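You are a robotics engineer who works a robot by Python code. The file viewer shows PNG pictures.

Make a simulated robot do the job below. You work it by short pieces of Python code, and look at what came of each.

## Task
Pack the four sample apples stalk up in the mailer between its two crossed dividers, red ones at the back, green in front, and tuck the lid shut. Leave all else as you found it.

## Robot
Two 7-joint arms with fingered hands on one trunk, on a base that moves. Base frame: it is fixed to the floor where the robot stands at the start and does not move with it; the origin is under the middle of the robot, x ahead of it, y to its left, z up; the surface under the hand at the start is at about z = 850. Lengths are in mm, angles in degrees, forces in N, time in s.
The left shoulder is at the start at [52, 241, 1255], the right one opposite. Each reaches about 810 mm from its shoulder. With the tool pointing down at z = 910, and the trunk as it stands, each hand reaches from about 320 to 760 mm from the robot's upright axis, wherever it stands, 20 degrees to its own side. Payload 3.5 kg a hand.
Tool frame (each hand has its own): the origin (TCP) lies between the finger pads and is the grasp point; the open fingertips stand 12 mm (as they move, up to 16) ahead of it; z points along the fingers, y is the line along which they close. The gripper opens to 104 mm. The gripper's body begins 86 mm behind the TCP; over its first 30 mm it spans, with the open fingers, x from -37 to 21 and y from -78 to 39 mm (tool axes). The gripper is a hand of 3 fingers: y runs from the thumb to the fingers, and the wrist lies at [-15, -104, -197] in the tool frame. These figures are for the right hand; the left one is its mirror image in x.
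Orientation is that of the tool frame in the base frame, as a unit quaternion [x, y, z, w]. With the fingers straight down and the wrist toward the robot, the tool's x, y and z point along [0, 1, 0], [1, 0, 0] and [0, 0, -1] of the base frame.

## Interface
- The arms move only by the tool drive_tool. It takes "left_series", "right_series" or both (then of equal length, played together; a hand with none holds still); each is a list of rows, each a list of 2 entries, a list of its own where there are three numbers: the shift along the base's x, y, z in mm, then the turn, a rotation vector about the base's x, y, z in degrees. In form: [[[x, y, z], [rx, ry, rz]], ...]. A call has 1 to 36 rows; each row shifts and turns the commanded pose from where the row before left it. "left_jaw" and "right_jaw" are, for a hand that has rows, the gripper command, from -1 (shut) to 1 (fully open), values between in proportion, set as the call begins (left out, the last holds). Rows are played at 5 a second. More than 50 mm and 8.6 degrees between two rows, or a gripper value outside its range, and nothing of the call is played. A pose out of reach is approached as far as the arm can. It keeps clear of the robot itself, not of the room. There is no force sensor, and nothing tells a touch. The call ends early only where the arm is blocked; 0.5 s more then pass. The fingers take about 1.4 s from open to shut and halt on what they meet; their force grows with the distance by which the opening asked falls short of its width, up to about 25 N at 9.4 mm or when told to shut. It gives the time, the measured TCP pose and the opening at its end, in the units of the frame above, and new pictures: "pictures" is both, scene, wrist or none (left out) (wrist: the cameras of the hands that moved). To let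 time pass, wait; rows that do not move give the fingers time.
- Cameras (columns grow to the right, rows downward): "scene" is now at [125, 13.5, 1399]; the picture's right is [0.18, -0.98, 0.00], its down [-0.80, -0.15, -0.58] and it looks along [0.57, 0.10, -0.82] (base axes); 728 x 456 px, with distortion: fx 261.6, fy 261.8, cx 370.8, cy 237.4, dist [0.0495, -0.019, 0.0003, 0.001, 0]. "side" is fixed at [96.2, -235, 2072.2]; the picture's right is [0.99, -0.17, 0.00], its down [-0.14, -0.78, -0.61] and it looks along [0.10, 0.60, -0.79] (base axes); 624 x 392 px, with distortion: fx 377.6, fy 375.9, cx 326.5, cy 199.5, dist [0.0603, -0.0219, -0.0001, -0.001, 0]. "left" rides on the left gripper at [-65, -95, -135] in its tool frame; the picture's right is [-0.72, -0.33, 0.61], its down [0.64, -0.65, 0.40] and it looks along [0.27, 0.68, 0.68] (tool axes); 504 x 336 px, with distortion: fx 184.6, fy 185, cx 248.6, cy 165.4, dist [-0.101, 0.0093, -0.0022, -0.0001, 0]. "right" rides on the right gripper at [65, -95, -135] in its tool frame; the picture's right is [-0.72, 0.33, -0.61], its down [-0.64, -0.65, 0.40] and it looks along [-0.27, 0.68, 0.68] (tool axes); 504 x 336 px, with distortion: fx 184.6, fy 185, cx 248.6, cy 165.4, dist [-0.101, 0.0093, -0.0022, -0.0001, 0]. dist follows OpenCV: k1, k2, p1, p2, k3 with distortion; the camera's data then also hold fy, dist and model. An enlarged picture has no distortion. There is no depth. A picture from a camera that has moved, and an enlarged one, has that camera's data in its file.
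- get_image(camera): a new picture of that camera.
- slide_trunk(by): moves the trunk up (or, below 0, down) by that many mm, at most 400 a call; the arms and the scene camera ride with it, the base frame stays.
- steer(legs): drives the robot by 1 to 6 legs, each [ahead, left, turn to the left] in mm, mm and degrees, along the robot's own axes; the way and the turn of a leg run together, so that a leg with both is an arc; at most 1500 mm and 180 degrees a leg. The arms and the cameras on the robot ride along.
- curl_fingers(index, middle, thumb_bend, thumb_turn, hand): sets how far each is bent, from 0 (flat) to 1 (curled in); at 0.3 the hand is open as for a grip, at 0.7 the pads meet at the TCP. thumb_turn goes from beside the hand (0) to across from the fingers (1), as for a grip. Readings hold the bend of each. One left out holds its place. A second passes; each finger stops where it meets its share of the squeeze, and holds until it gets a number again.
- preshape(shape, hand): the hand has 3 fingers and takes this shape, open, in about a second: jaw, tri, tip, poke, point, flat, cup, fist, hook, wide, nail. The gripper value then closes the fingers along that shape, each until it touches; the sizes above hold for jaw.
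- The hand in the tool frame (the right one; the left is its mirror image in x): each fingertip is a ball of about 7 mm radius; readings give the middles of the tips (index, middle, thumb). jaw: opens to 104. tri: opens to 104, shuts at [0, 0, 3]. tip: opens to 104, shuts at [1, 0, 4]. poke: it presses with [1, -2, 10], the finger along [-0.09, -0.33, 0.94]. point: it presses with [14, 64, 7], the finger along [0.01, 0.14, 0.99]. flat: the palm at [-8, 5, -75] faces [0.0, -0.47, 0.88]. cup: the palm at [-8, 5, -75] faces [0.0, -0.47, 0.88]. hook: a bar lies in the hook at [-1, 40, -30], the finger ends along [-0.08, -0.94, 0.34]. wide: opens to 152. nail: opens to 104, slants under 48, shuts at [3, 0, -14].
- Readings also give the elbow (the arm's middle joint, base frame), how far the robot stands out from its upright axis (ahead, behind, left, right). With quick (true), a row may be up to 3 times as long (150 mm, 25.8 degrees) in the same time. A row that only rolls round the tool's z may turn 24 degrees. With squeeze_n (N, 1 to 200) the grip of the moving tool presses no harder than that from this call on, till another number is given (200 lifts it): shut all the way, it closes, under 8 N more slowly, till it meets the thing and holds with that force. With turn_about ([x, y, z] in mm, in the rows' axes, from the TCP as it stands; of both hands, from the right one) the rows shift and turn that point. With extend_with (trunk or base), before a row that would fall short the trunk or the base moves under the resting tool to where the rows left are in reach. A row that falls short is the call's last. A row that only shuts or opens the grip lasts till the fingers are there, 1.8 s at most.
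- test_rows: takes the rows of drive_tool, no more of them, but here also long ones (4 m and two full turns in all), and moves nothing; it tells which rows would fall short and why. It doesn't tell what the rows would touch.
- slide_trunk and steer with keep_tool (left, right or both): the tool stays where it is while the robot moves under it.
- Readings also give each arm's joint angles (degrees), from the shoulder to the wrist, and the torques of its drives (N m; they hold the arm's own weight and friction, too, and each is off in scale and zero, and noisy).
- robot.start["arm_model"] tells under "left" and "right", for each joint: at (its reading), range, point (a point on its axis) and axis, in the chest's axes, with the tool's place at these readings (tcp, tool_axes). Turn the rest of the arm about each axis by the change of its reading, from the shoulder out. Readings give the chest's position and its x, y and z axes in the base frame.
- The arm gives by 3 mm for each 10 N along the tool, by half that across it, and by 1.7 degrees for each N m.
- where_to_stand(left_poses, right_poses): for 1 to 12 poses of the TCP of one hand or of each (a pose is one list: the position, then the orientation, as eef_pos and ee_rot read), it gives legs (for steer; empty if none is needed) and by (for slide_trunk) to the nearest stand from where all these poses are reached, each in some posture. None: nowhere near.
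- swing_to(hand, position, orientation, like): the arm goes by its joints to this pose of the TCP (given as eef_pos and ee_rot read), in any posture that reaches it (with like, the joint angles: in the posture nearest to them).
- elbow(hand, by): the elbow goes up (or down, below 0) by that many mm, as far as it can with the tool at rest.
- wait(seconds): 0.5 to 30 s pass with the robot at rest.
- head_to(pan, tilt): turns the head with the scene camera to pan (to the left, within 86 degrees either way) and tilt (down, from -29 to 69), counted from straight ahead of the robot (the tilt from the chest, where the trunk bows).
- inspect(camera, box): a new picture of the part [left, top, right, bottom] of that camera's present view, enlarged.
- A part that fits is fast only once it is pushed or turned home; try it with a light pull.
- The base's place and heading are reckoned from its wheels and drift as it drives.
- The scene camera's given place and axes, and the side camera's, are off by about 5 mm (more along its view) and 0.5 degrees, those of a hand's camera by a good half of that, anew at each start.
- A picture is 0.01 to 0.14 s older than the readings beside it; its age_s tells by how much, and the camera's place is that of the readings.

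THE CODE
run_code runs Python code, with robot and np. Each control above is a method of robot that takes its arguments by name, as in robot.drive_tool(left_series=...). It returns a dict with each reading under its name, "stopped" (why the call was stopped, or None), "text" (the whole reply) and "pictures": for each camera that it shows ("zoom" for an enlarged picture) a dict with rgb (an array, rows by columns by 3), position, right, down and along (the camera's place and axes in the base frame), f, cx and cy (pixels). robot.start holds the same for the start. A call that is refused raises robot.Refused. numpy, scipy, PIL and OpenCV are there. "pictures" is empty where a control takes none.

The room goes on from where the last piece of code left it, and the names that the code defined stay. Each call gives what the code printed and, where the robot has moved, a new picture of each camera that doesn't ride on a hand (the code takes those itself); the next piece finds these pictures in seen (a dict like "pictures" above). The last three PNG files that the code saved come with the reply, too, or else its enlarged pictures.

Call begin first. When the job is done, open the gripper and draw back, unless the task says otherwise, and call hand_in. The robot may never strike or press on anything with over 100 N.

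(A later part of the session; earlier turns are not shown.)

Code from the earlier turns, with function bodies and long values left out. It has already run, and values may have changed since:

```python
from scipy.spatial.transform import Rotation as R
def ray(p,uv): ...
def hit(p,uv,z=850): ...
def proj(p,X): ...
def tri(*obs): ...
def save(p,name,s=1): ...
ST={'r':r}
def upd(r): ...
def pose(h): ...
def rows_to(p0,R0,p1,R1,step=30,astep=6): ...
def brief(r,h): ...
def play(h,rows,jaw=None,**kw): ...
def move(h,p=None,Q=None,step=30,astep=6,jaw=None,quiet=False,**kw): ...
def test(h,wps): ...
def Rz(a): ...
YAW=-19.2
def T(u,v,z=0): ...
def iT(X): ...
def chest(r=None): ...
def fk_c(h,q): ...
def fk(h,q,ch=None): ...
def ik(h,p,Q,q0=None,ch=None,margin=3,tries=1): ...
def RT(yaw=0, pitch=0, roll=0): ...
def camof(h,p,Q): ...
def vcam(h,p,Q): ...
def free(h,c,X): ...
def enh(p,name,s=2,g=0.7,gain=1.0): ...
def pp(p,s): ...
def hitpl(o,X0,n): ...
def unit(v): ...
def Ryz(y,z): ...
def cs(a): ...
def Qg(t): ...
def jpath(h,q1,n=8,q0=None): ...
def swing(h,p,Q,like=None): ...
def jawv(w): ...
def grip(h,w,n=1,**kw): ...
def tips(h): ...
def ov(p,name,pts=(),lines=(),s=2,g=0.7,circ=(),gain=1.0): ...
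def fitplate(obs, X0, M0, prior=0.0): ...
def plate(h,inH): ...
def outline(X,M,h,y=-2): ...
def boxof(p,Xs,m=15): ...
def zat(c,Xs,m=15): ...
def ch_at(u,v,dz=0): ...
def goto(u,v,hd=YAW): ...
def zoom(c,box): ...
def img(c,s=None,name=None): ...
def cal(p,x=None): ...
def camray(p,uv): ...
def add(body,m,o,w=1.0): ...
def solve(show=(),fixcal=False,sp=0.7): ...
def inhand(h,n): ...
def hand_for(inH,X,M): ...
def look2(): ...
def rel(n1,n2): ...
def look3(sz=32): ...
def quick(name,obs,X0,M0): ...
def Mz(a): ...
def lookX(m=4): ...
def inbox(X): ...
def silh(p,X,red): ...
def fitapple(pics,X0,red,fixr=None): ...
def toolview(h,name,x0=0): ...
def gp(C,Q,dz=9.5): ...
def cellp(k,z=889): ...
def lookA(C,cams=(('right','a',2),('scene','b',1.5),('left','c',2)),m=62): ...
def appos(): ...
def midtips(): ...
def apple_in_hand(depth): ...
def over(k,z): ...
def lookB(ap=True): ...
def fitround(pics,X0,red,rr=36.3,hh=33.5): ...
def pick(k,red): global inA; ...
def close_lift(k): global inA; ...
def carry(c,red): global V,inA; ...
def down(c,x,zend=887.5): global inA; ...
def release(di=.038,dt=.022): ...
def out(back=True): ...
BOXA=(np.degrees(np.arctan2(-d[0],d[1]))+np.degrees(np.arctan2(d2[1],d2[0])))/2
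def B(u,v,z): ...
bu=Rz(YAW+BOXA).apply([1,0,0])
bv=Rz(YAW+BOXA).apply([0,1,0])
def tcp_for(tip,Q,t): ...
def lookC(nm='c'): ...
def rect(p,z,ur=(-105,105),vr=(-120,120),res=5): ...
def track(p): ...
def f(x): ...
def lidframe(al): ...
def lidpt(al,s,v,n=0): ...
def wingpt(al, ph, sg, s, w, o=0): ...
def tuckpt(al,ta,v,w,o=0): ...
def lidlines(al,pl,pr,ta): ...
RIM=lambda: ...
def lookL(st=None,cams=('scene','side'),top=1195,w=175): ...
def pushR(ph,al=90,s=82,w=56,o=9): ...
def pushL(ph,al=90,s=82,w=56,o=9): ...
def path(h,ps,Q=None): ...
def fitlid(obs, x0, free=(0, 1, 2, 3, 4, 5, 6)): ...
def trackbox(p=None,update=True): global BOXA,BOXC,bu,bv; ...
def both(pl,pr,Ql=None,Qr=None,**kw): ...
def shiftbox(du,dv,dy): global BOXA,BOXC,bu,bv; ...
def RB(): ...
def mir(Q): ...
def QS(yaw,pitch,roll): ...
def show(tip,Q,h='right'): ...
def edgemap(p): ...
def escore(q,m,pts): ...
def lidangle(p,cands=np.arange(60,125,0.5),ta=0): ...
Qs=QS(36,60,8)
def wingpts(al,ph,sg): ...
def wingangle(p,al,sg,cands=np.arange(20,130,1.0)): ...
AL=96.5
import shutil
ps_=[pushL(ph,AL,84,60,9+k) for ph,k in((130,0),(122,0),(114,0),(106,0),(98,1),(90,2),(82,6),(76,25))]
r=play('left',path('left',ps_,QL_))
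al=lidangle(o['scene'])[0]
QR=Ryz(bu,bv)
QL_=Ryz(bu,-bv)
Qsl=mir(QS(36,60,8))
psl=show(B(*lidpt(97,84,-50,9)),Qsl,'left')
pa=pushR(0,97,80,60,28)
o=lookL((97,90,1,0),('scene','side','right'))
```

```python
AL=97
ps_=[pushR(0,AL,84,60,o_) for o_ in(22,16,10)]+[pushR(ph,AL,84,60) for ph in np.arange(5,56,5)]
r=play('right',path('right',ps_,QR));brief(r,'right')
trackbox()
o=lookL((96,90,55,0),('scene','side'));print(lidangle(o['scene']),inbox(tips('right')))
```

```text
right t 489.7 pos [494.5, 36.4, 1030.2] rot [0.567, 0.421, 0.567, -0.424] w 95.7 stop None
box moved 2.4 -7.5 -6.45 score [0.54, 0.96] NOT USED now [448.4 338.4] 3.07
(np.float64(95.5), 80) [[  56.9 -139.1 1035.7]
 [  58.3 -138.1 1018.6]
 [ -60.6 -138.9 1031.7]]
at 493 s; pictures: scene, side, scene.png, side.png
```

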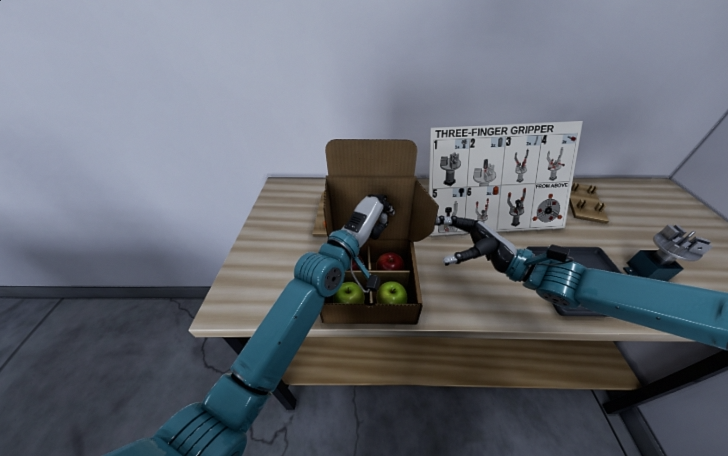

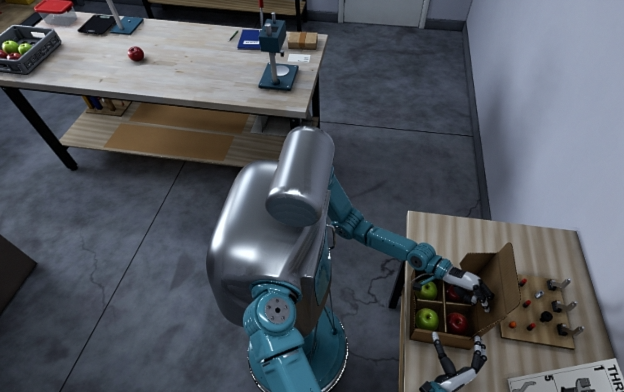

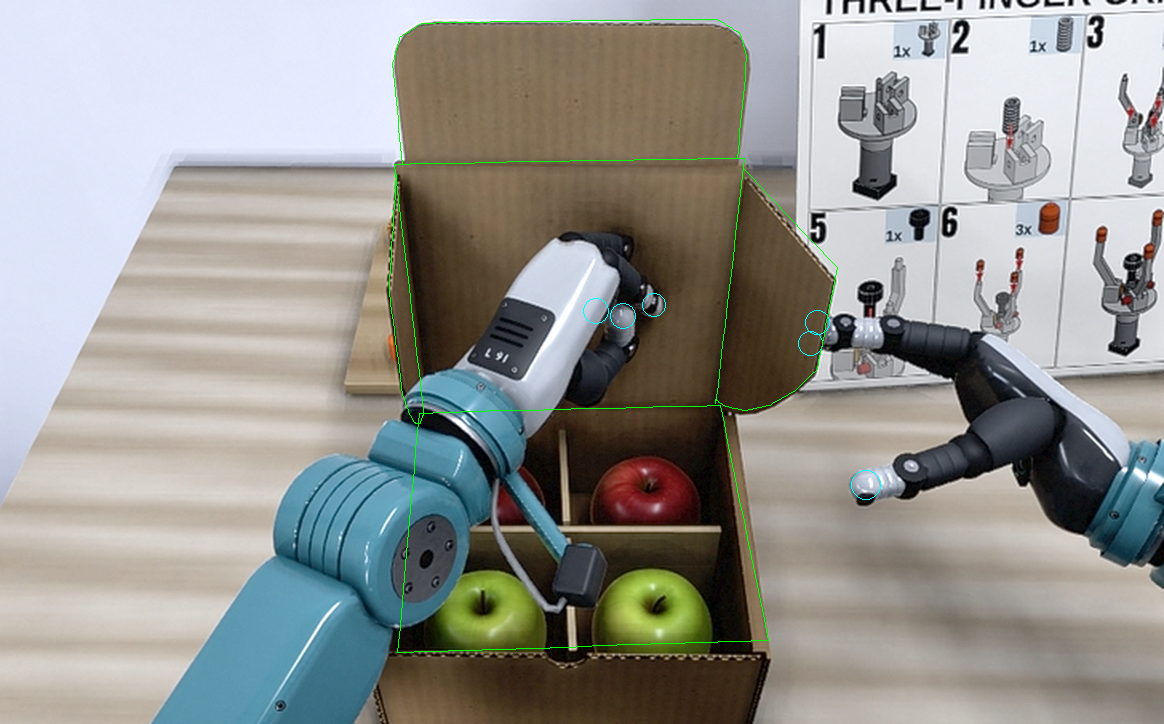

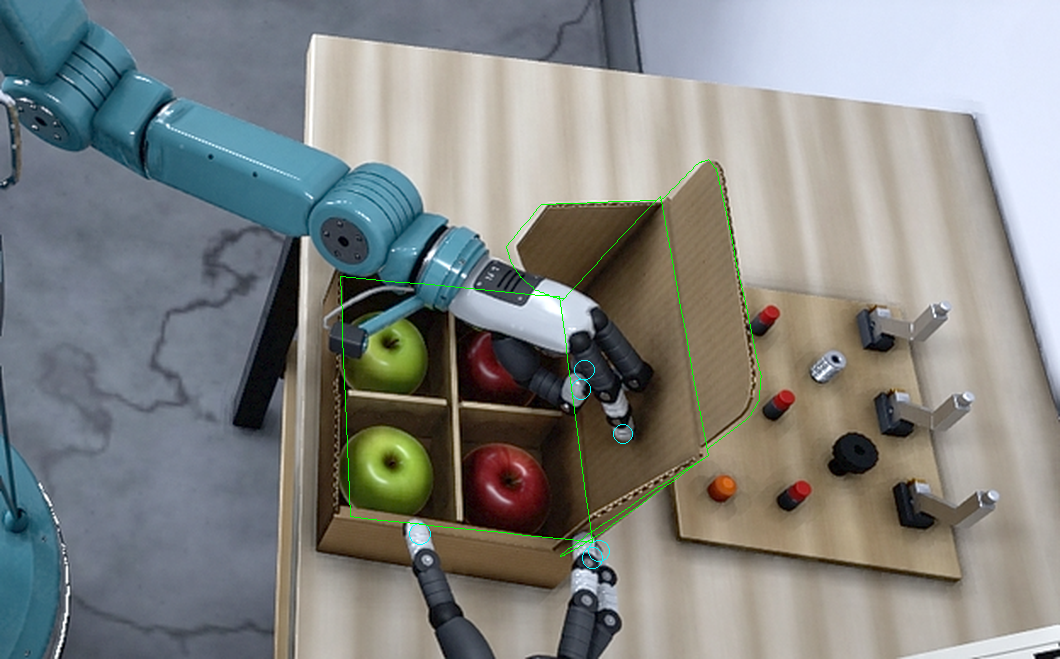

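```python
shiftbox(-3.8,5,-3.0)
AL=96.5
print(inbox(tips('right')),wingpt(AL,55,-1,84,60,9))
ps_=[pushR(ph,AL,84,60) for ph in np.arange(58,101,6)]
r=play('right',path('right',ps_,QR));brief(r,'right')
o=lookL((96.5,90,100,0),('scene','side'));print(lidangle(o['scene']),inbox(tips('right')))
```

```text
[[  68.2 -140.7 1035.7]
 [  69.5 -139.7 1018.6]
 [ -49.2 -146.6 1031.7]] [  55.8 -137.5 1026.4]
right t 496.7 pos [482.1, 89.2, 1030.6] rot [0.565, 0.429, 0.563, -0.423] w 96.9 stop None
(np.float64(99.0), 94) [[  36.1  -93.3 1037.2]
 [  39.8  -94.6 1021. ]
 [ -78.2 -101.6 1031.6]]
at 499 s; pictures: scene, side, scene.png, side.png
```

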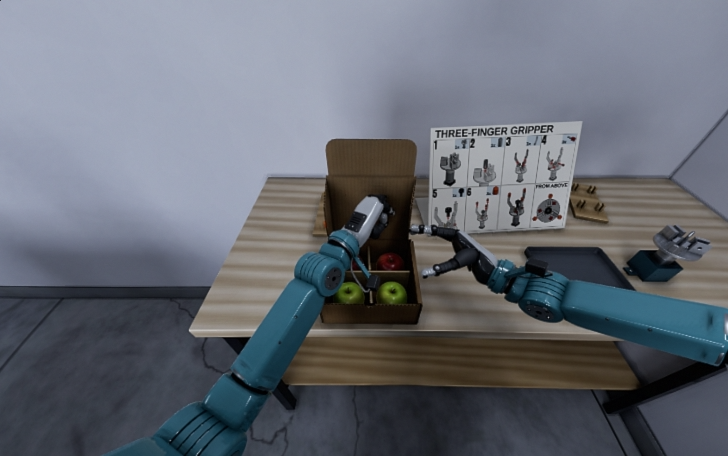

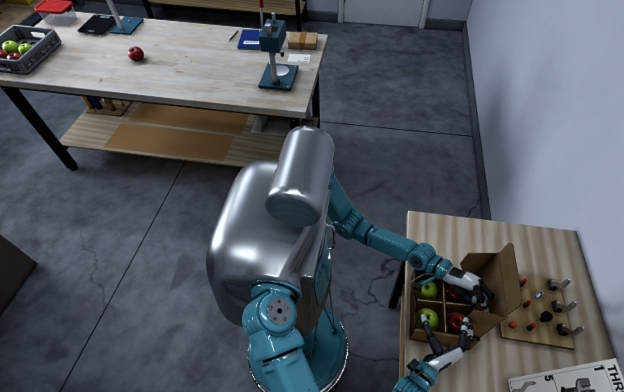

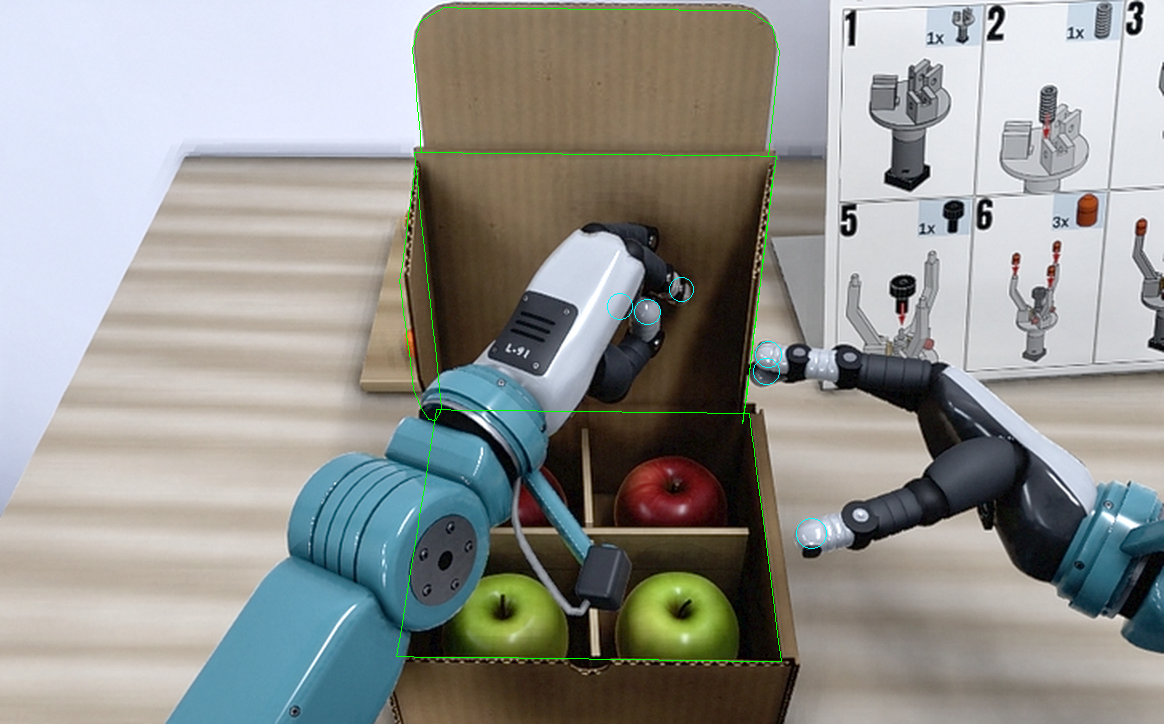

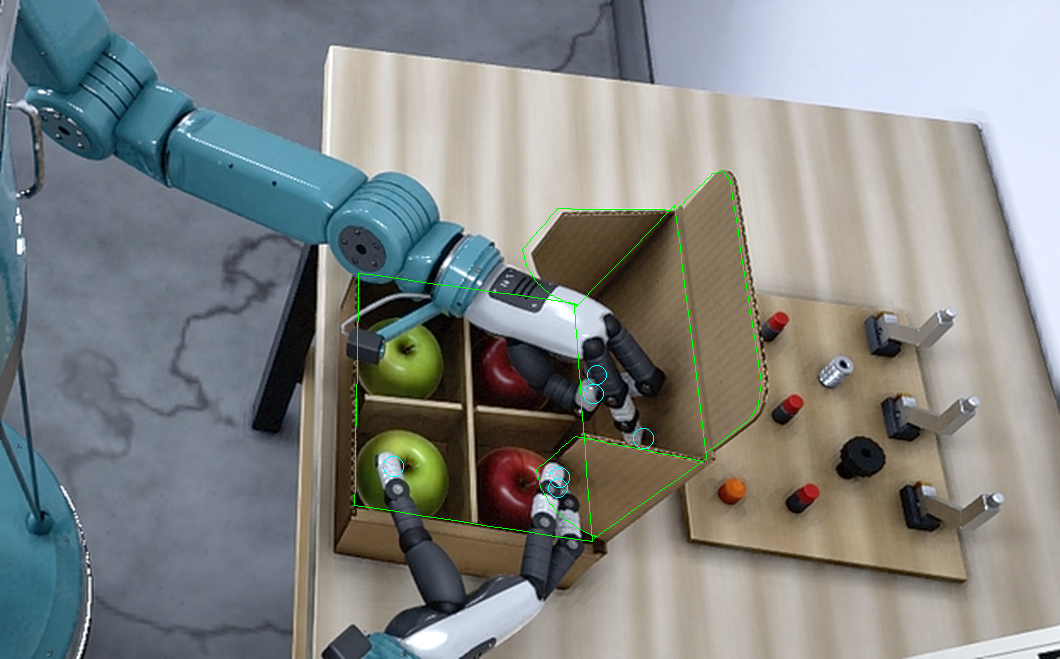

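```python
move('left',pose('left')[0]-45*bu+15*bv,Qsl,step=20)
move('left',B(-15,30,1045),Qsl);move('left',B(-20,170,1050),Qsl)
trackbox()
AL=97.5
ps_=[pushR(ph,AL,84,60) for ph in np.arange(104,129,6)]+[pushR(132,AL,84,60)]
r=play('right',path('right',ps_,QR));brief(r,'right');print(inbox(tips('right')))
o=lookL((98,90,130,0),('scene','side'))
al=lidangle(o['scene'])[0];print(al,wingangle(o['scene'],al,-1,np.arange(110,150)),wingangle(o['side'],al,-1,np.arange(110,150)))
shutil.copy('scene.png','held.png')
ps_=[pushR(ph,AL,84,60,9+k) for ph,k in((126,0),(120,0),(114,0),(106,0),(98,1),(90,2),(82,6),(76,25))]
r=play('right',path('right',ps_,QR));brief(r,'right')
trackbox()
o=lookL(None,('scene','side'))
al=lidangle(o['scene'])[0];print(al,'R',wingangle(o['scene'],al,-1),wingangle(o['side'],al,-1),'L',wingangle(o['scene'],al,1),wingangle(o['side'],al,1))
```

```text
left t 501.9 pos [571.2, 133.7, 1025.1] rot [0.807, 0.317, 0.104, 0.487] w 0.0 stop None
left t 503.3 pos [526.7, 209.5, 1045.1] rot [0.807, 0.318, 0.105, 0.487] w 0.0 stop None
left t 504.8 pos [569.4, 345.4, 1049.3] rot [0.807, 0.316, 0.103, 0.487] w 0.0 stop None
box moved -0.2 -0.4 0.0 score [0.93, 0.93] ok now [444.1 342.8] 0.07
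right t 507.6 pos [500.5, 115.7, 1031.2] rot [0.566, 0.423, 0.565, -0.426] w 97.2 stop None
[[  46.9  -63.4 1036.8]
 [  48.4  -61.7 1020.3]
 [ -69.3  -69.8 1032.8]]
97.5 (128.0, 36) (127.0, 59)
right t 513.4 pos [476.8, 38.9, 1031.9] rot [0.564, 0.425, 0.564, -0.428] w 96.7 stop None
box moved -0.3 0.1 0.06 score [0.93, 0.93] ok now [443.8 342.9] 0.13
97.0 R (97.0, 75) (46.0, 72) L (91.0, 74) (93.0, 74)
at 516 s; pictures: scene, side, held.png, scene.png, side.png
```

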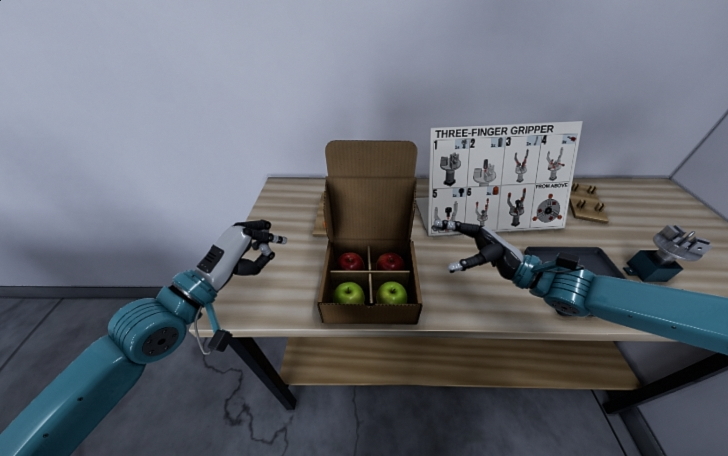

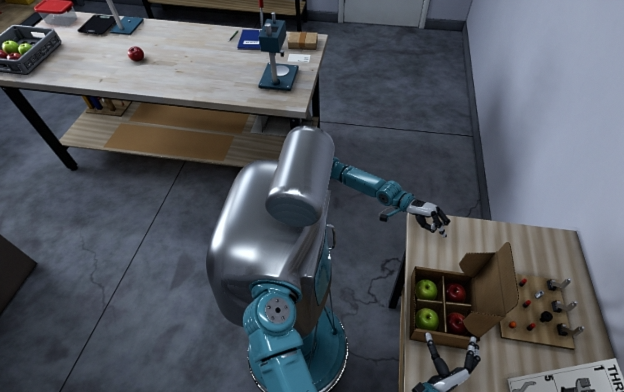

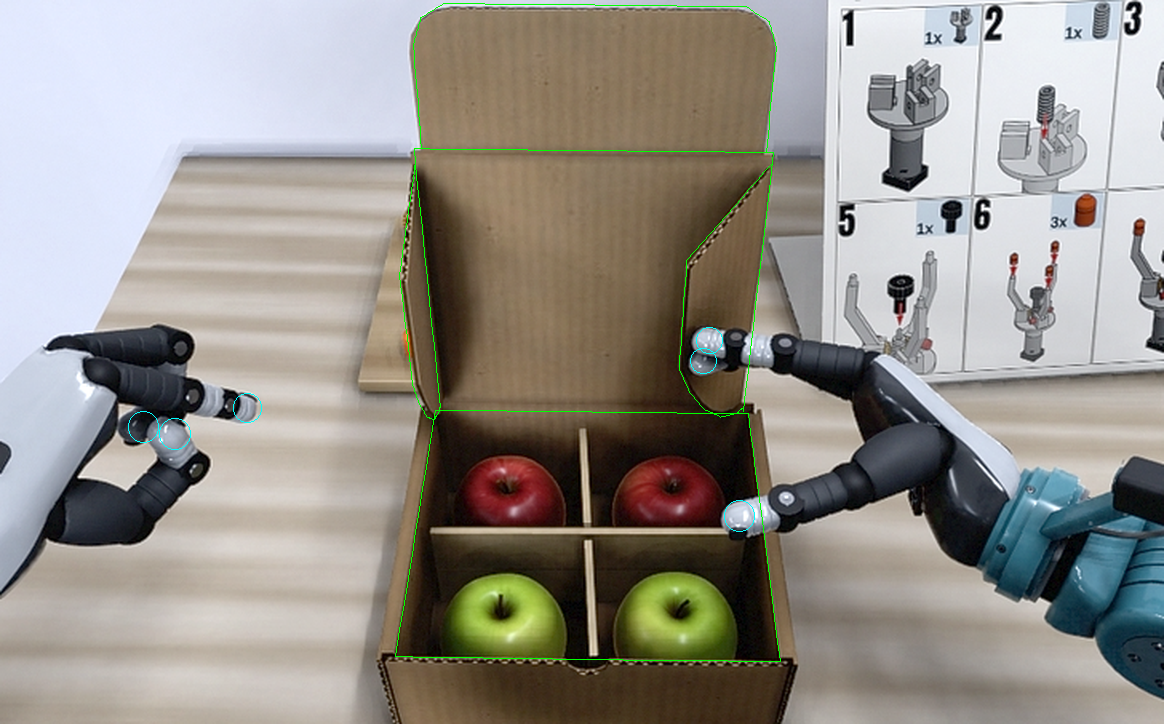

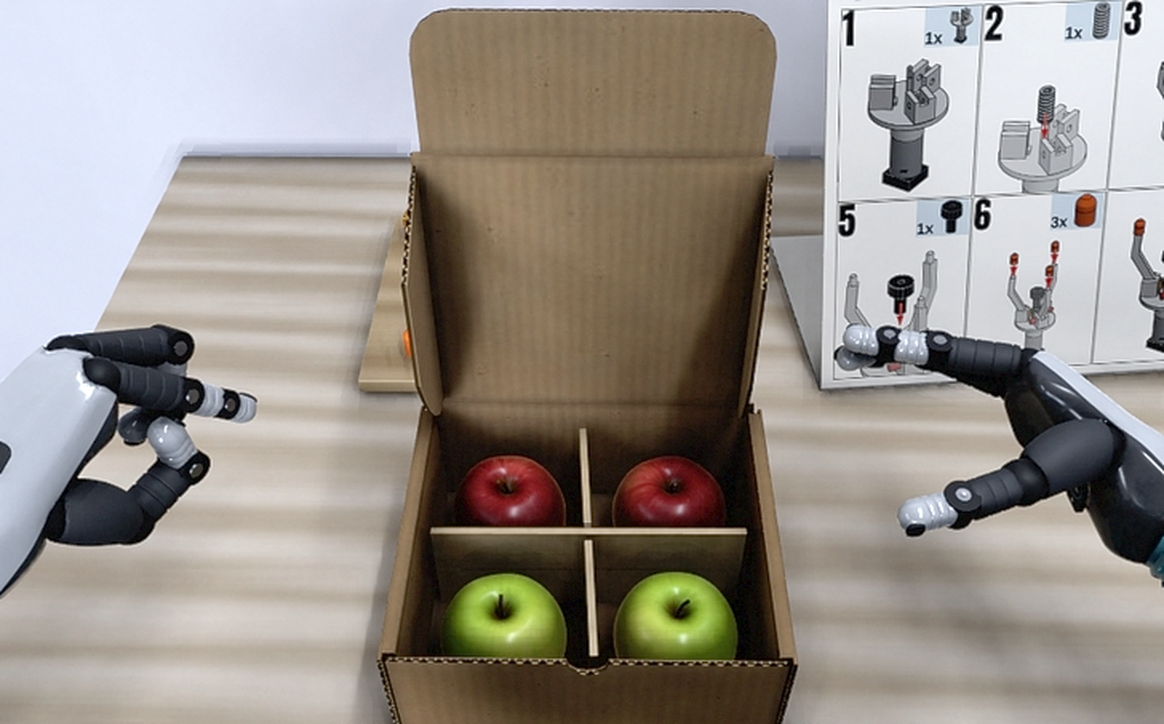

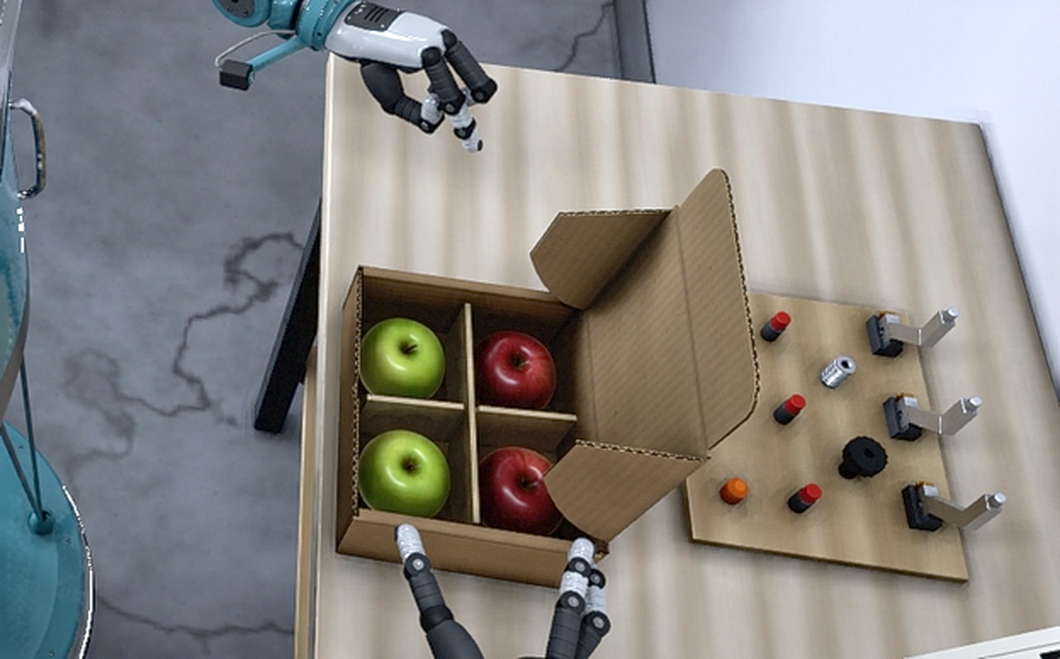

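```python
AL=97;WG=60
def QP(pitch,psi): return Rz(BOXA)*RT(0,pitch)*R.from_euler('y',psi,degrees=True)
def flapTCP(ta,Q,v=-10,w=WG,al=None): return B(*tuckpt(AL if al is None else al,ta,v,w))-Q.apply([0,0,3])
pit=lambda ta:15+(92-15)*ta/125
for psi in(0,30):
    Q0=QP(15,psi);print(psi,'z axis',Rz(-YAW).apply(Q0.apply([0,0,1])))
    wp=[(B(20,-200,1180),QP(15,psi)),(flapTCP(0,Q0)+[0,0,60],Q0)]+[(flapTCP(ta,QP(pit(ta),psi)),QP(pit(ta),psi)) for ta in(0,30,60,90,110,125)]
    test('right',wp)
print(ST['r']['right_joint angles'])
```

```text
0 z axis [ 0.3  0.  -1. ]
every row is in reach
right fingertips at the last pose, as now bent (base frame): [[584.0, 156.0, 1138.0], [578.0, 140.0, 1140.0], [585.0, 149.0, 1022.0]]
30 z axis [ 0.2  0.5 -0.8]
every row is in reach
right fingertips at the last pose, as now bent (base frame): [[580.0, 156.0, 1138.0], [583.0, 139.0, 1141.0], [585.0, 149.0, 1022.0]]
[67.4, 59.0, -98.5, 94.0, 43.5, 33.6, 113.8]
at 519 s; pictures: scene, side
```

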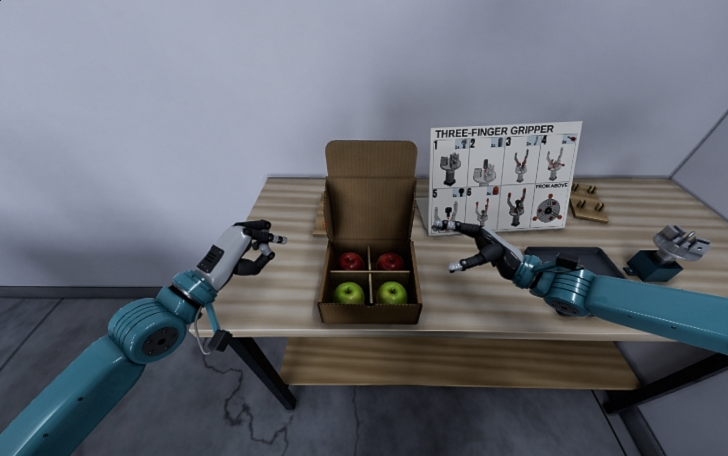

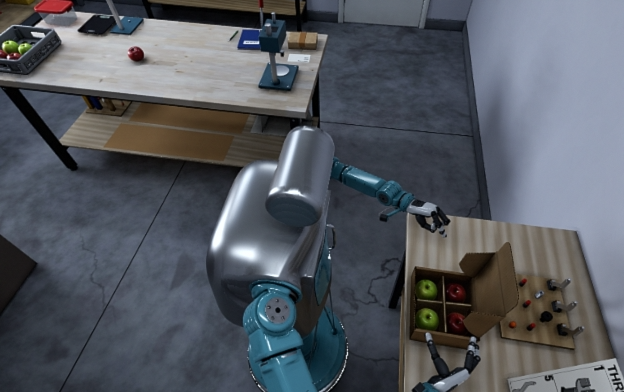

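```python
PSI=20;WG=57;Q0=QP(15,PSI)
move('right',B(0,-200,1060),QR)
move('right',B(30,-190,1230),Q0)
grip('right',44)
pg=flapTCP(0,Q0)
move('right',pg+[0,0,65],Q0)
move('right',pg+[0,0,30],Q0,step=15)
print(inbox(tips('right')),ST['r']['right_joint angles'],tuckpt(AL,0,-10,76))
o=lookL((97,91,96,0),('scene','side','right'),top=1260)
```

```text
right t 521.4 pos [465.2, -11.8, 1057.3] rot [0.565, 0.425, 0.568, -0.422] w 96.7 stop None
right t 523.3 pos [483.6, -10.8, 1151.6] rot [0.716, 0.536, 0.398, -0.201] w 96.7 stop None
grip right 42.7 [[6.5, 28.8, 5.3], [-11.2, 28.7, 4.2], [-0.3, -29.0, 3.2]] [0.53, 0.53, 0.53, 1.0]
right t 526.0 pos [494.0, -5.8, 1154.1] rot [0.717, 0.541, 0.394, -0.193] w 43.9 stop None
right t 529.5 pos [636.0, 128.8, 1203.0] rot [0.782, 0.585, 0.213, 0.005] w 44.0 stop None
[[ 142.9   -5.4 1209.5]
 [ 144.9  -21.4 1203.1]
 [  86.4  -11.6 1192.5]] [135.6, 13.3, -130.1, 88.3, 76.0, -31.9, 96.6] [ 120.6  -10.  1187.1]
at 530 s; pictures: scene, side, scene.png, side.png, right.png
```

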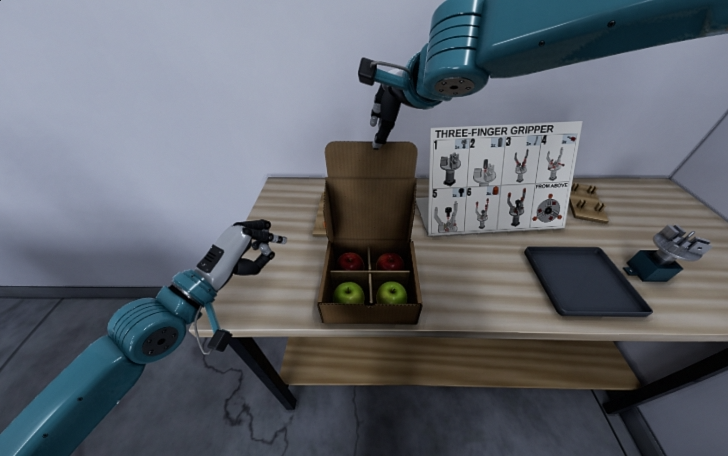

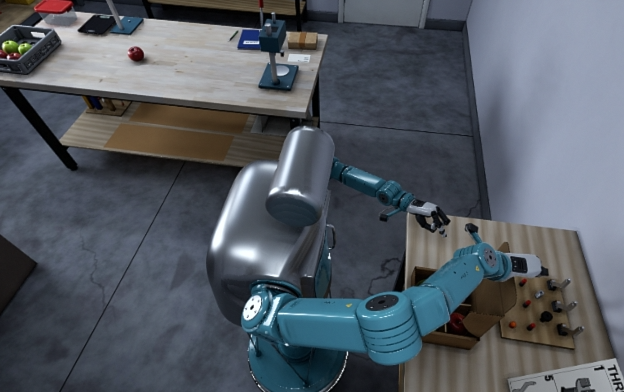

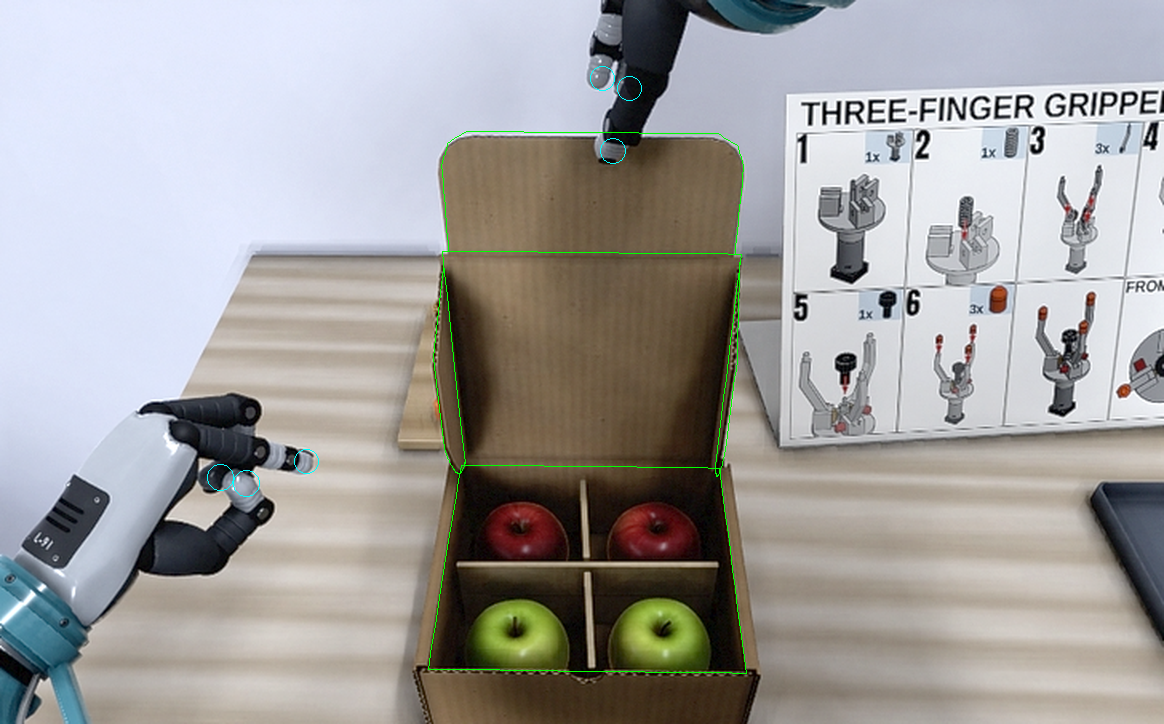

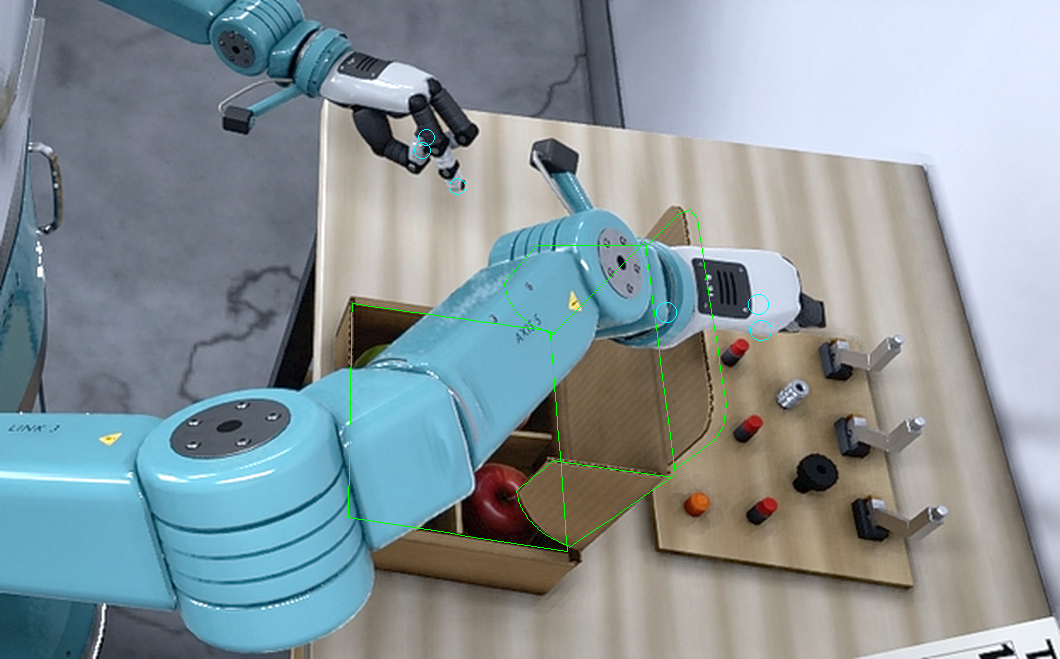

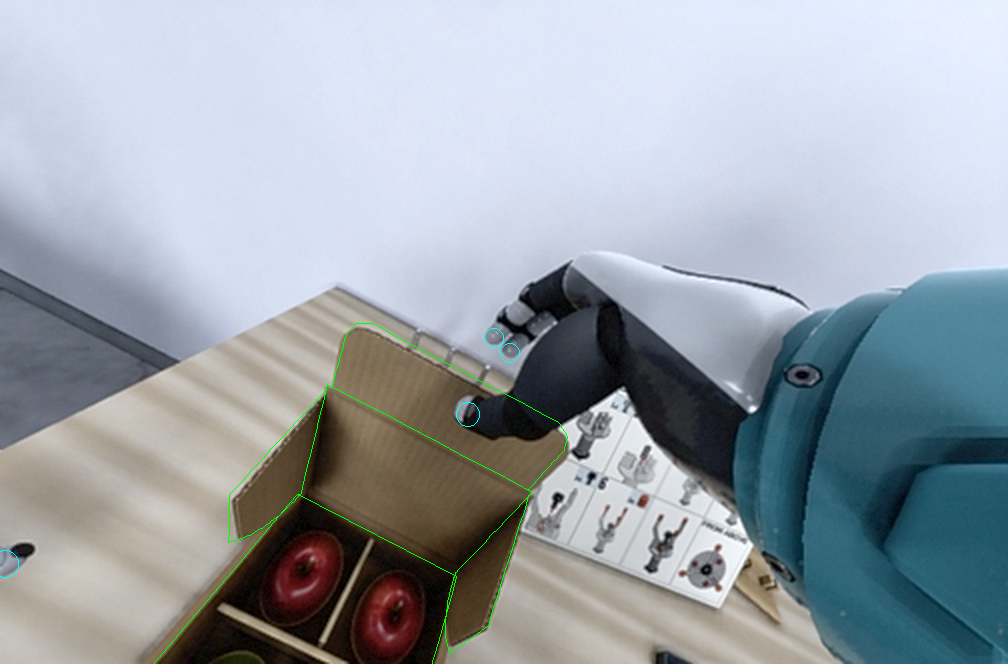

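```python
def mv(h,p=None,Q=None,tol=7,**kw):
    r=move(h,p,Q,**kw);p1,R1=pose(h)
    e=0 if p is None else np.linalg.norm(p1-p);a=0 if Q is None else np.degrees((Q*R1.inv()).magnitude())
    if e>tol or a>4 or r['stopped']: raise RuntimeError(f'short by {e:.1f} mm {a:.1f} deg: '+r['text'][:400])
    return r
print(ST['r']['text'][:300])
print(lidangle(o['scene']),lidangle(o['side']),lidangle(o['right']))
trackbox()
wp=[(flapTCP(ta,QP(pit(ta),PSI)),QP(pit(ta),PSI)) for ta in np.arange(0,126,12.5)]
test('right',wp)
```

```text
time: 529.5
left_eef_pos: [568.1, 344.0, 1050.6]
left_ee_rot: [0.807, 0.316, 0.103, 0.488]
left_gripper_width: 0.0
left_shape: poke
left_bend: [0.71, 0.93, 1.0, 1.0]
left_fingertips: [[-2.0, 0.8, 2.4], [8.8, -4.9, -46.5], [-5.7, -4.4, -40.9]]
left_joint angles: [0.4, 41.5, -13.5, 123.2, 43.9, -5.8, 
(np.float64(96.0), 89) (np.float64(95.0), 88) (np.float64(96.0), 79)
box moved 0.2 -0.1 0.0 score [0.91, 0.92] ok now [444.  342.8] 0.13
every row is in reach
right fingertips at the last pose, as now bent (base frame): [[586.0, 156.0, 1114.0], [586.0, 139.0, 1114.0], [587.0, 149.0, 1055.0]]
at 530 s; pictures: scene, side, 827_zoom.png
```

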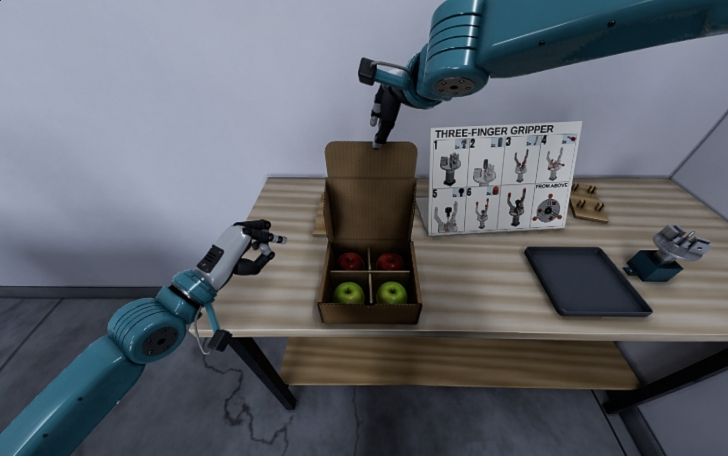

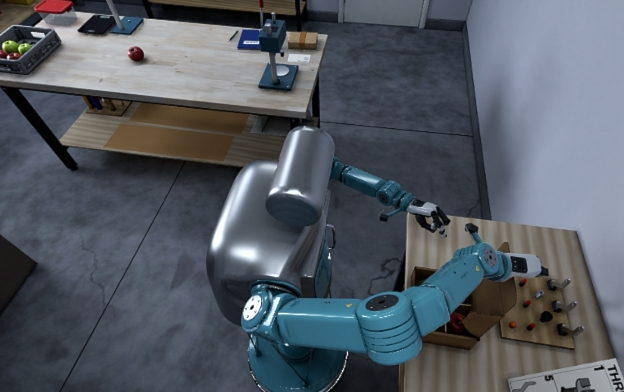

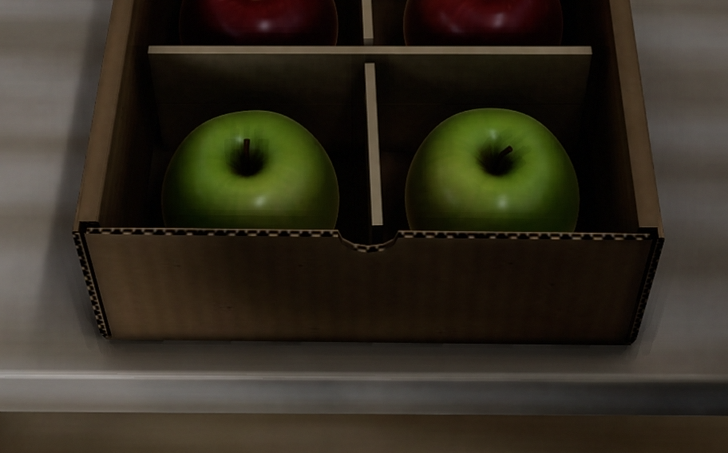

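```python
AL=96
pg=flapTCP(0,Q0)
mv('right',pg,Q0,step=8)
grip('right',0,squeeze_n=8)
print(inbox(tips('right')))
tas=np.arange(3,46,3.0)
r=play('right',path('right',[flapTCP(t,QP(pit(t),PSI)) for t in tas],[QP(pit(t),PSI) for t in tas]));brief(r,'right')
print(inbox(tips('right')))
o=lookL((96,91,96,45),('scene','side','left'),top=1220)
```

```text
right t 530.7 pos [638.5, 128.4, 1176.6] rot [0.781, 0.586, 0.215, 0.003] w 44.0 stop None
grip right 0.1 [[6.4, 4.0, 5.0], [-10.9, 5.6, 3.8], [1.4, -10.4, 3.1]] [0.69, 0.71, 0.68, 1.0]
[[ 121.    -4.  1175.1]
 [ 123.8  -20.6 1170.9]
 [ 107.    -9.3 1171.5]]
right t 536.7 pos [591.0, 147.2, 1165.2] rot [0.709, 0.581, 0.346, 0.201] w 0.5 stop None
[[  72.5   -2.4 1166.5]
 [  74.8  -18.5 1163.7]
 [  60.9   -8.8 1158.2]]
at 537 s; pictures: scene, side, scene.png, side.png, left.png
```

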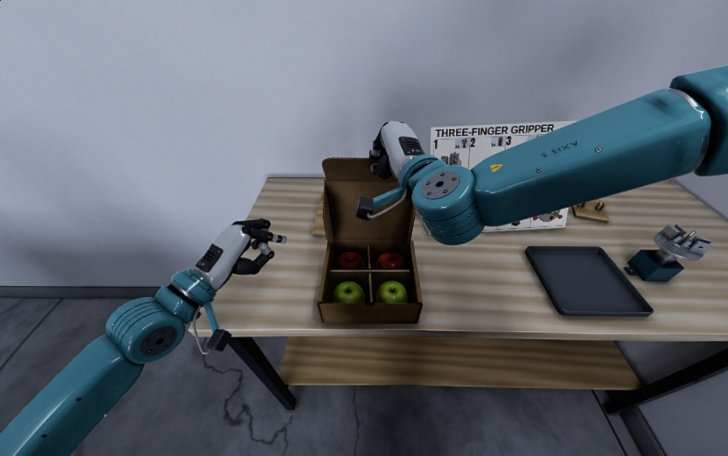

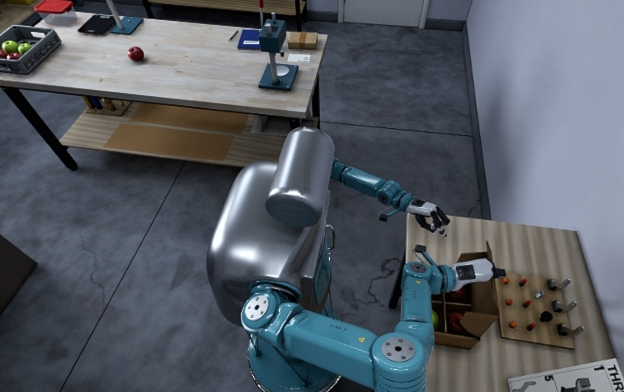

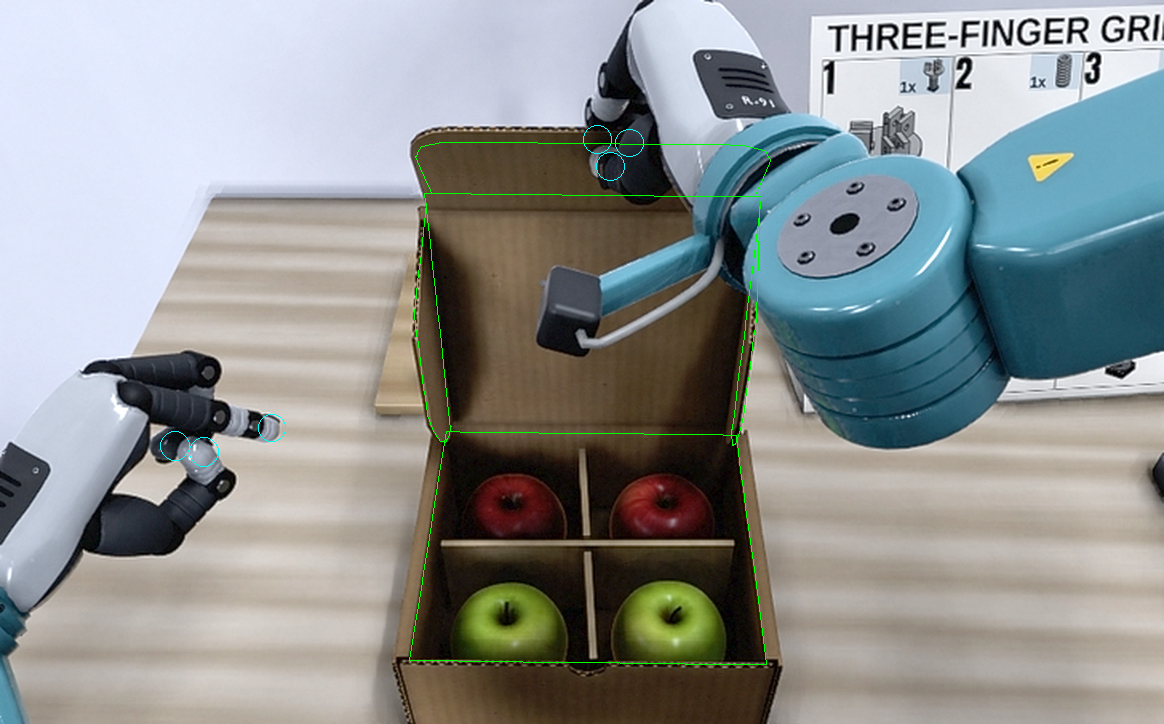

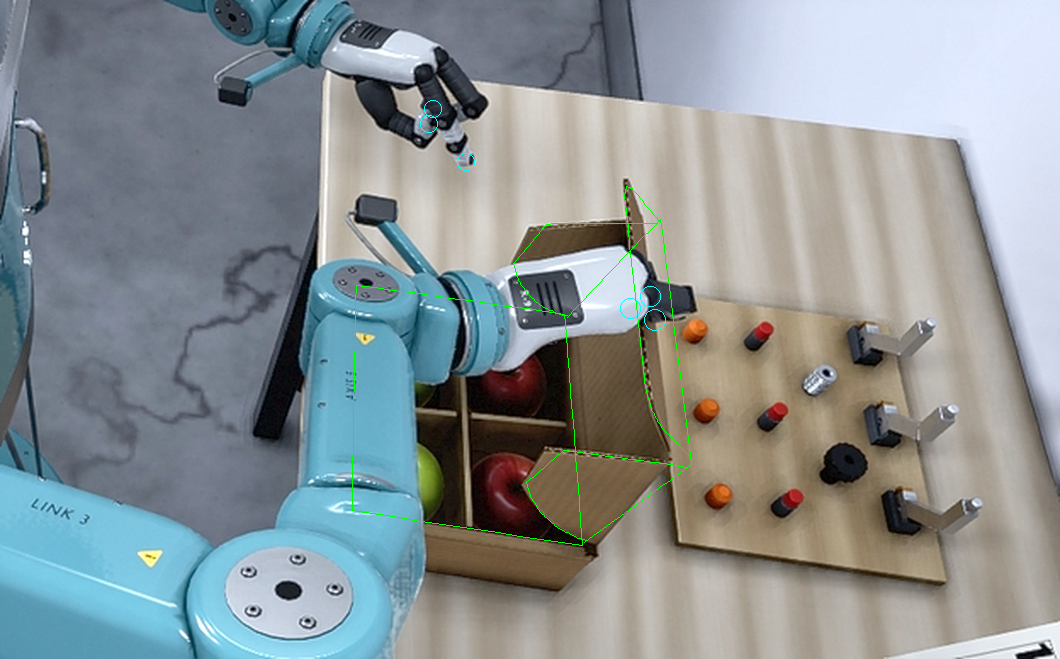

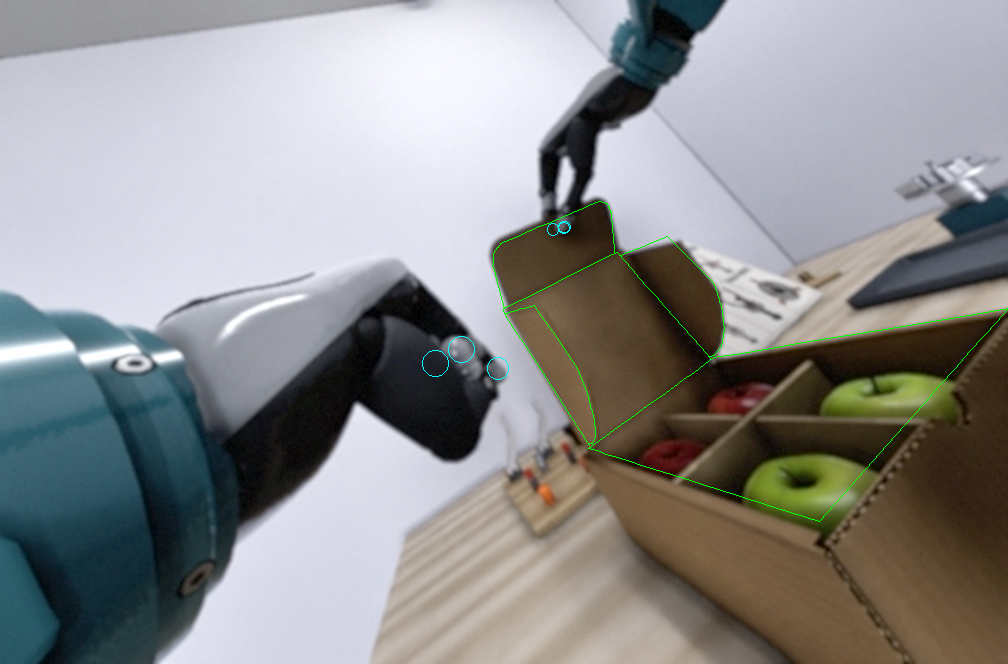

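```python
AL=95
tas=np.arange(48,97,4.0)
r=play('right',path('right',[flapTCP(t,QP(pit(t),PSI)) for t in tas],[QP(pit(t),PSI) for t in tas]));brief(r,'right')
print(inbox(tips('right')),tuckpt(AL,96,-10,WG),r['right_joint angles'])
o=lookL((95,91,96,96),('scene','side','left'),top=1220)
```

```text
right t 539.8 pos [571.9, 153.2, 1110.4] rot [0.577, 0.544, 0.457, 0.403] w 0.0 stop None
[[  48.6   -3.5 1114.3]
 [  54.3  -19.  1113.8]
 [  45.9  -10.4 1099.8]] [  48.3  -10.  1111.3] [90.4, 20.4, -124.1, 109.0, -42.9, -91.6, 129.3]
at 540 s; pictures: scene, side, scene.png, side.png, left.png
```

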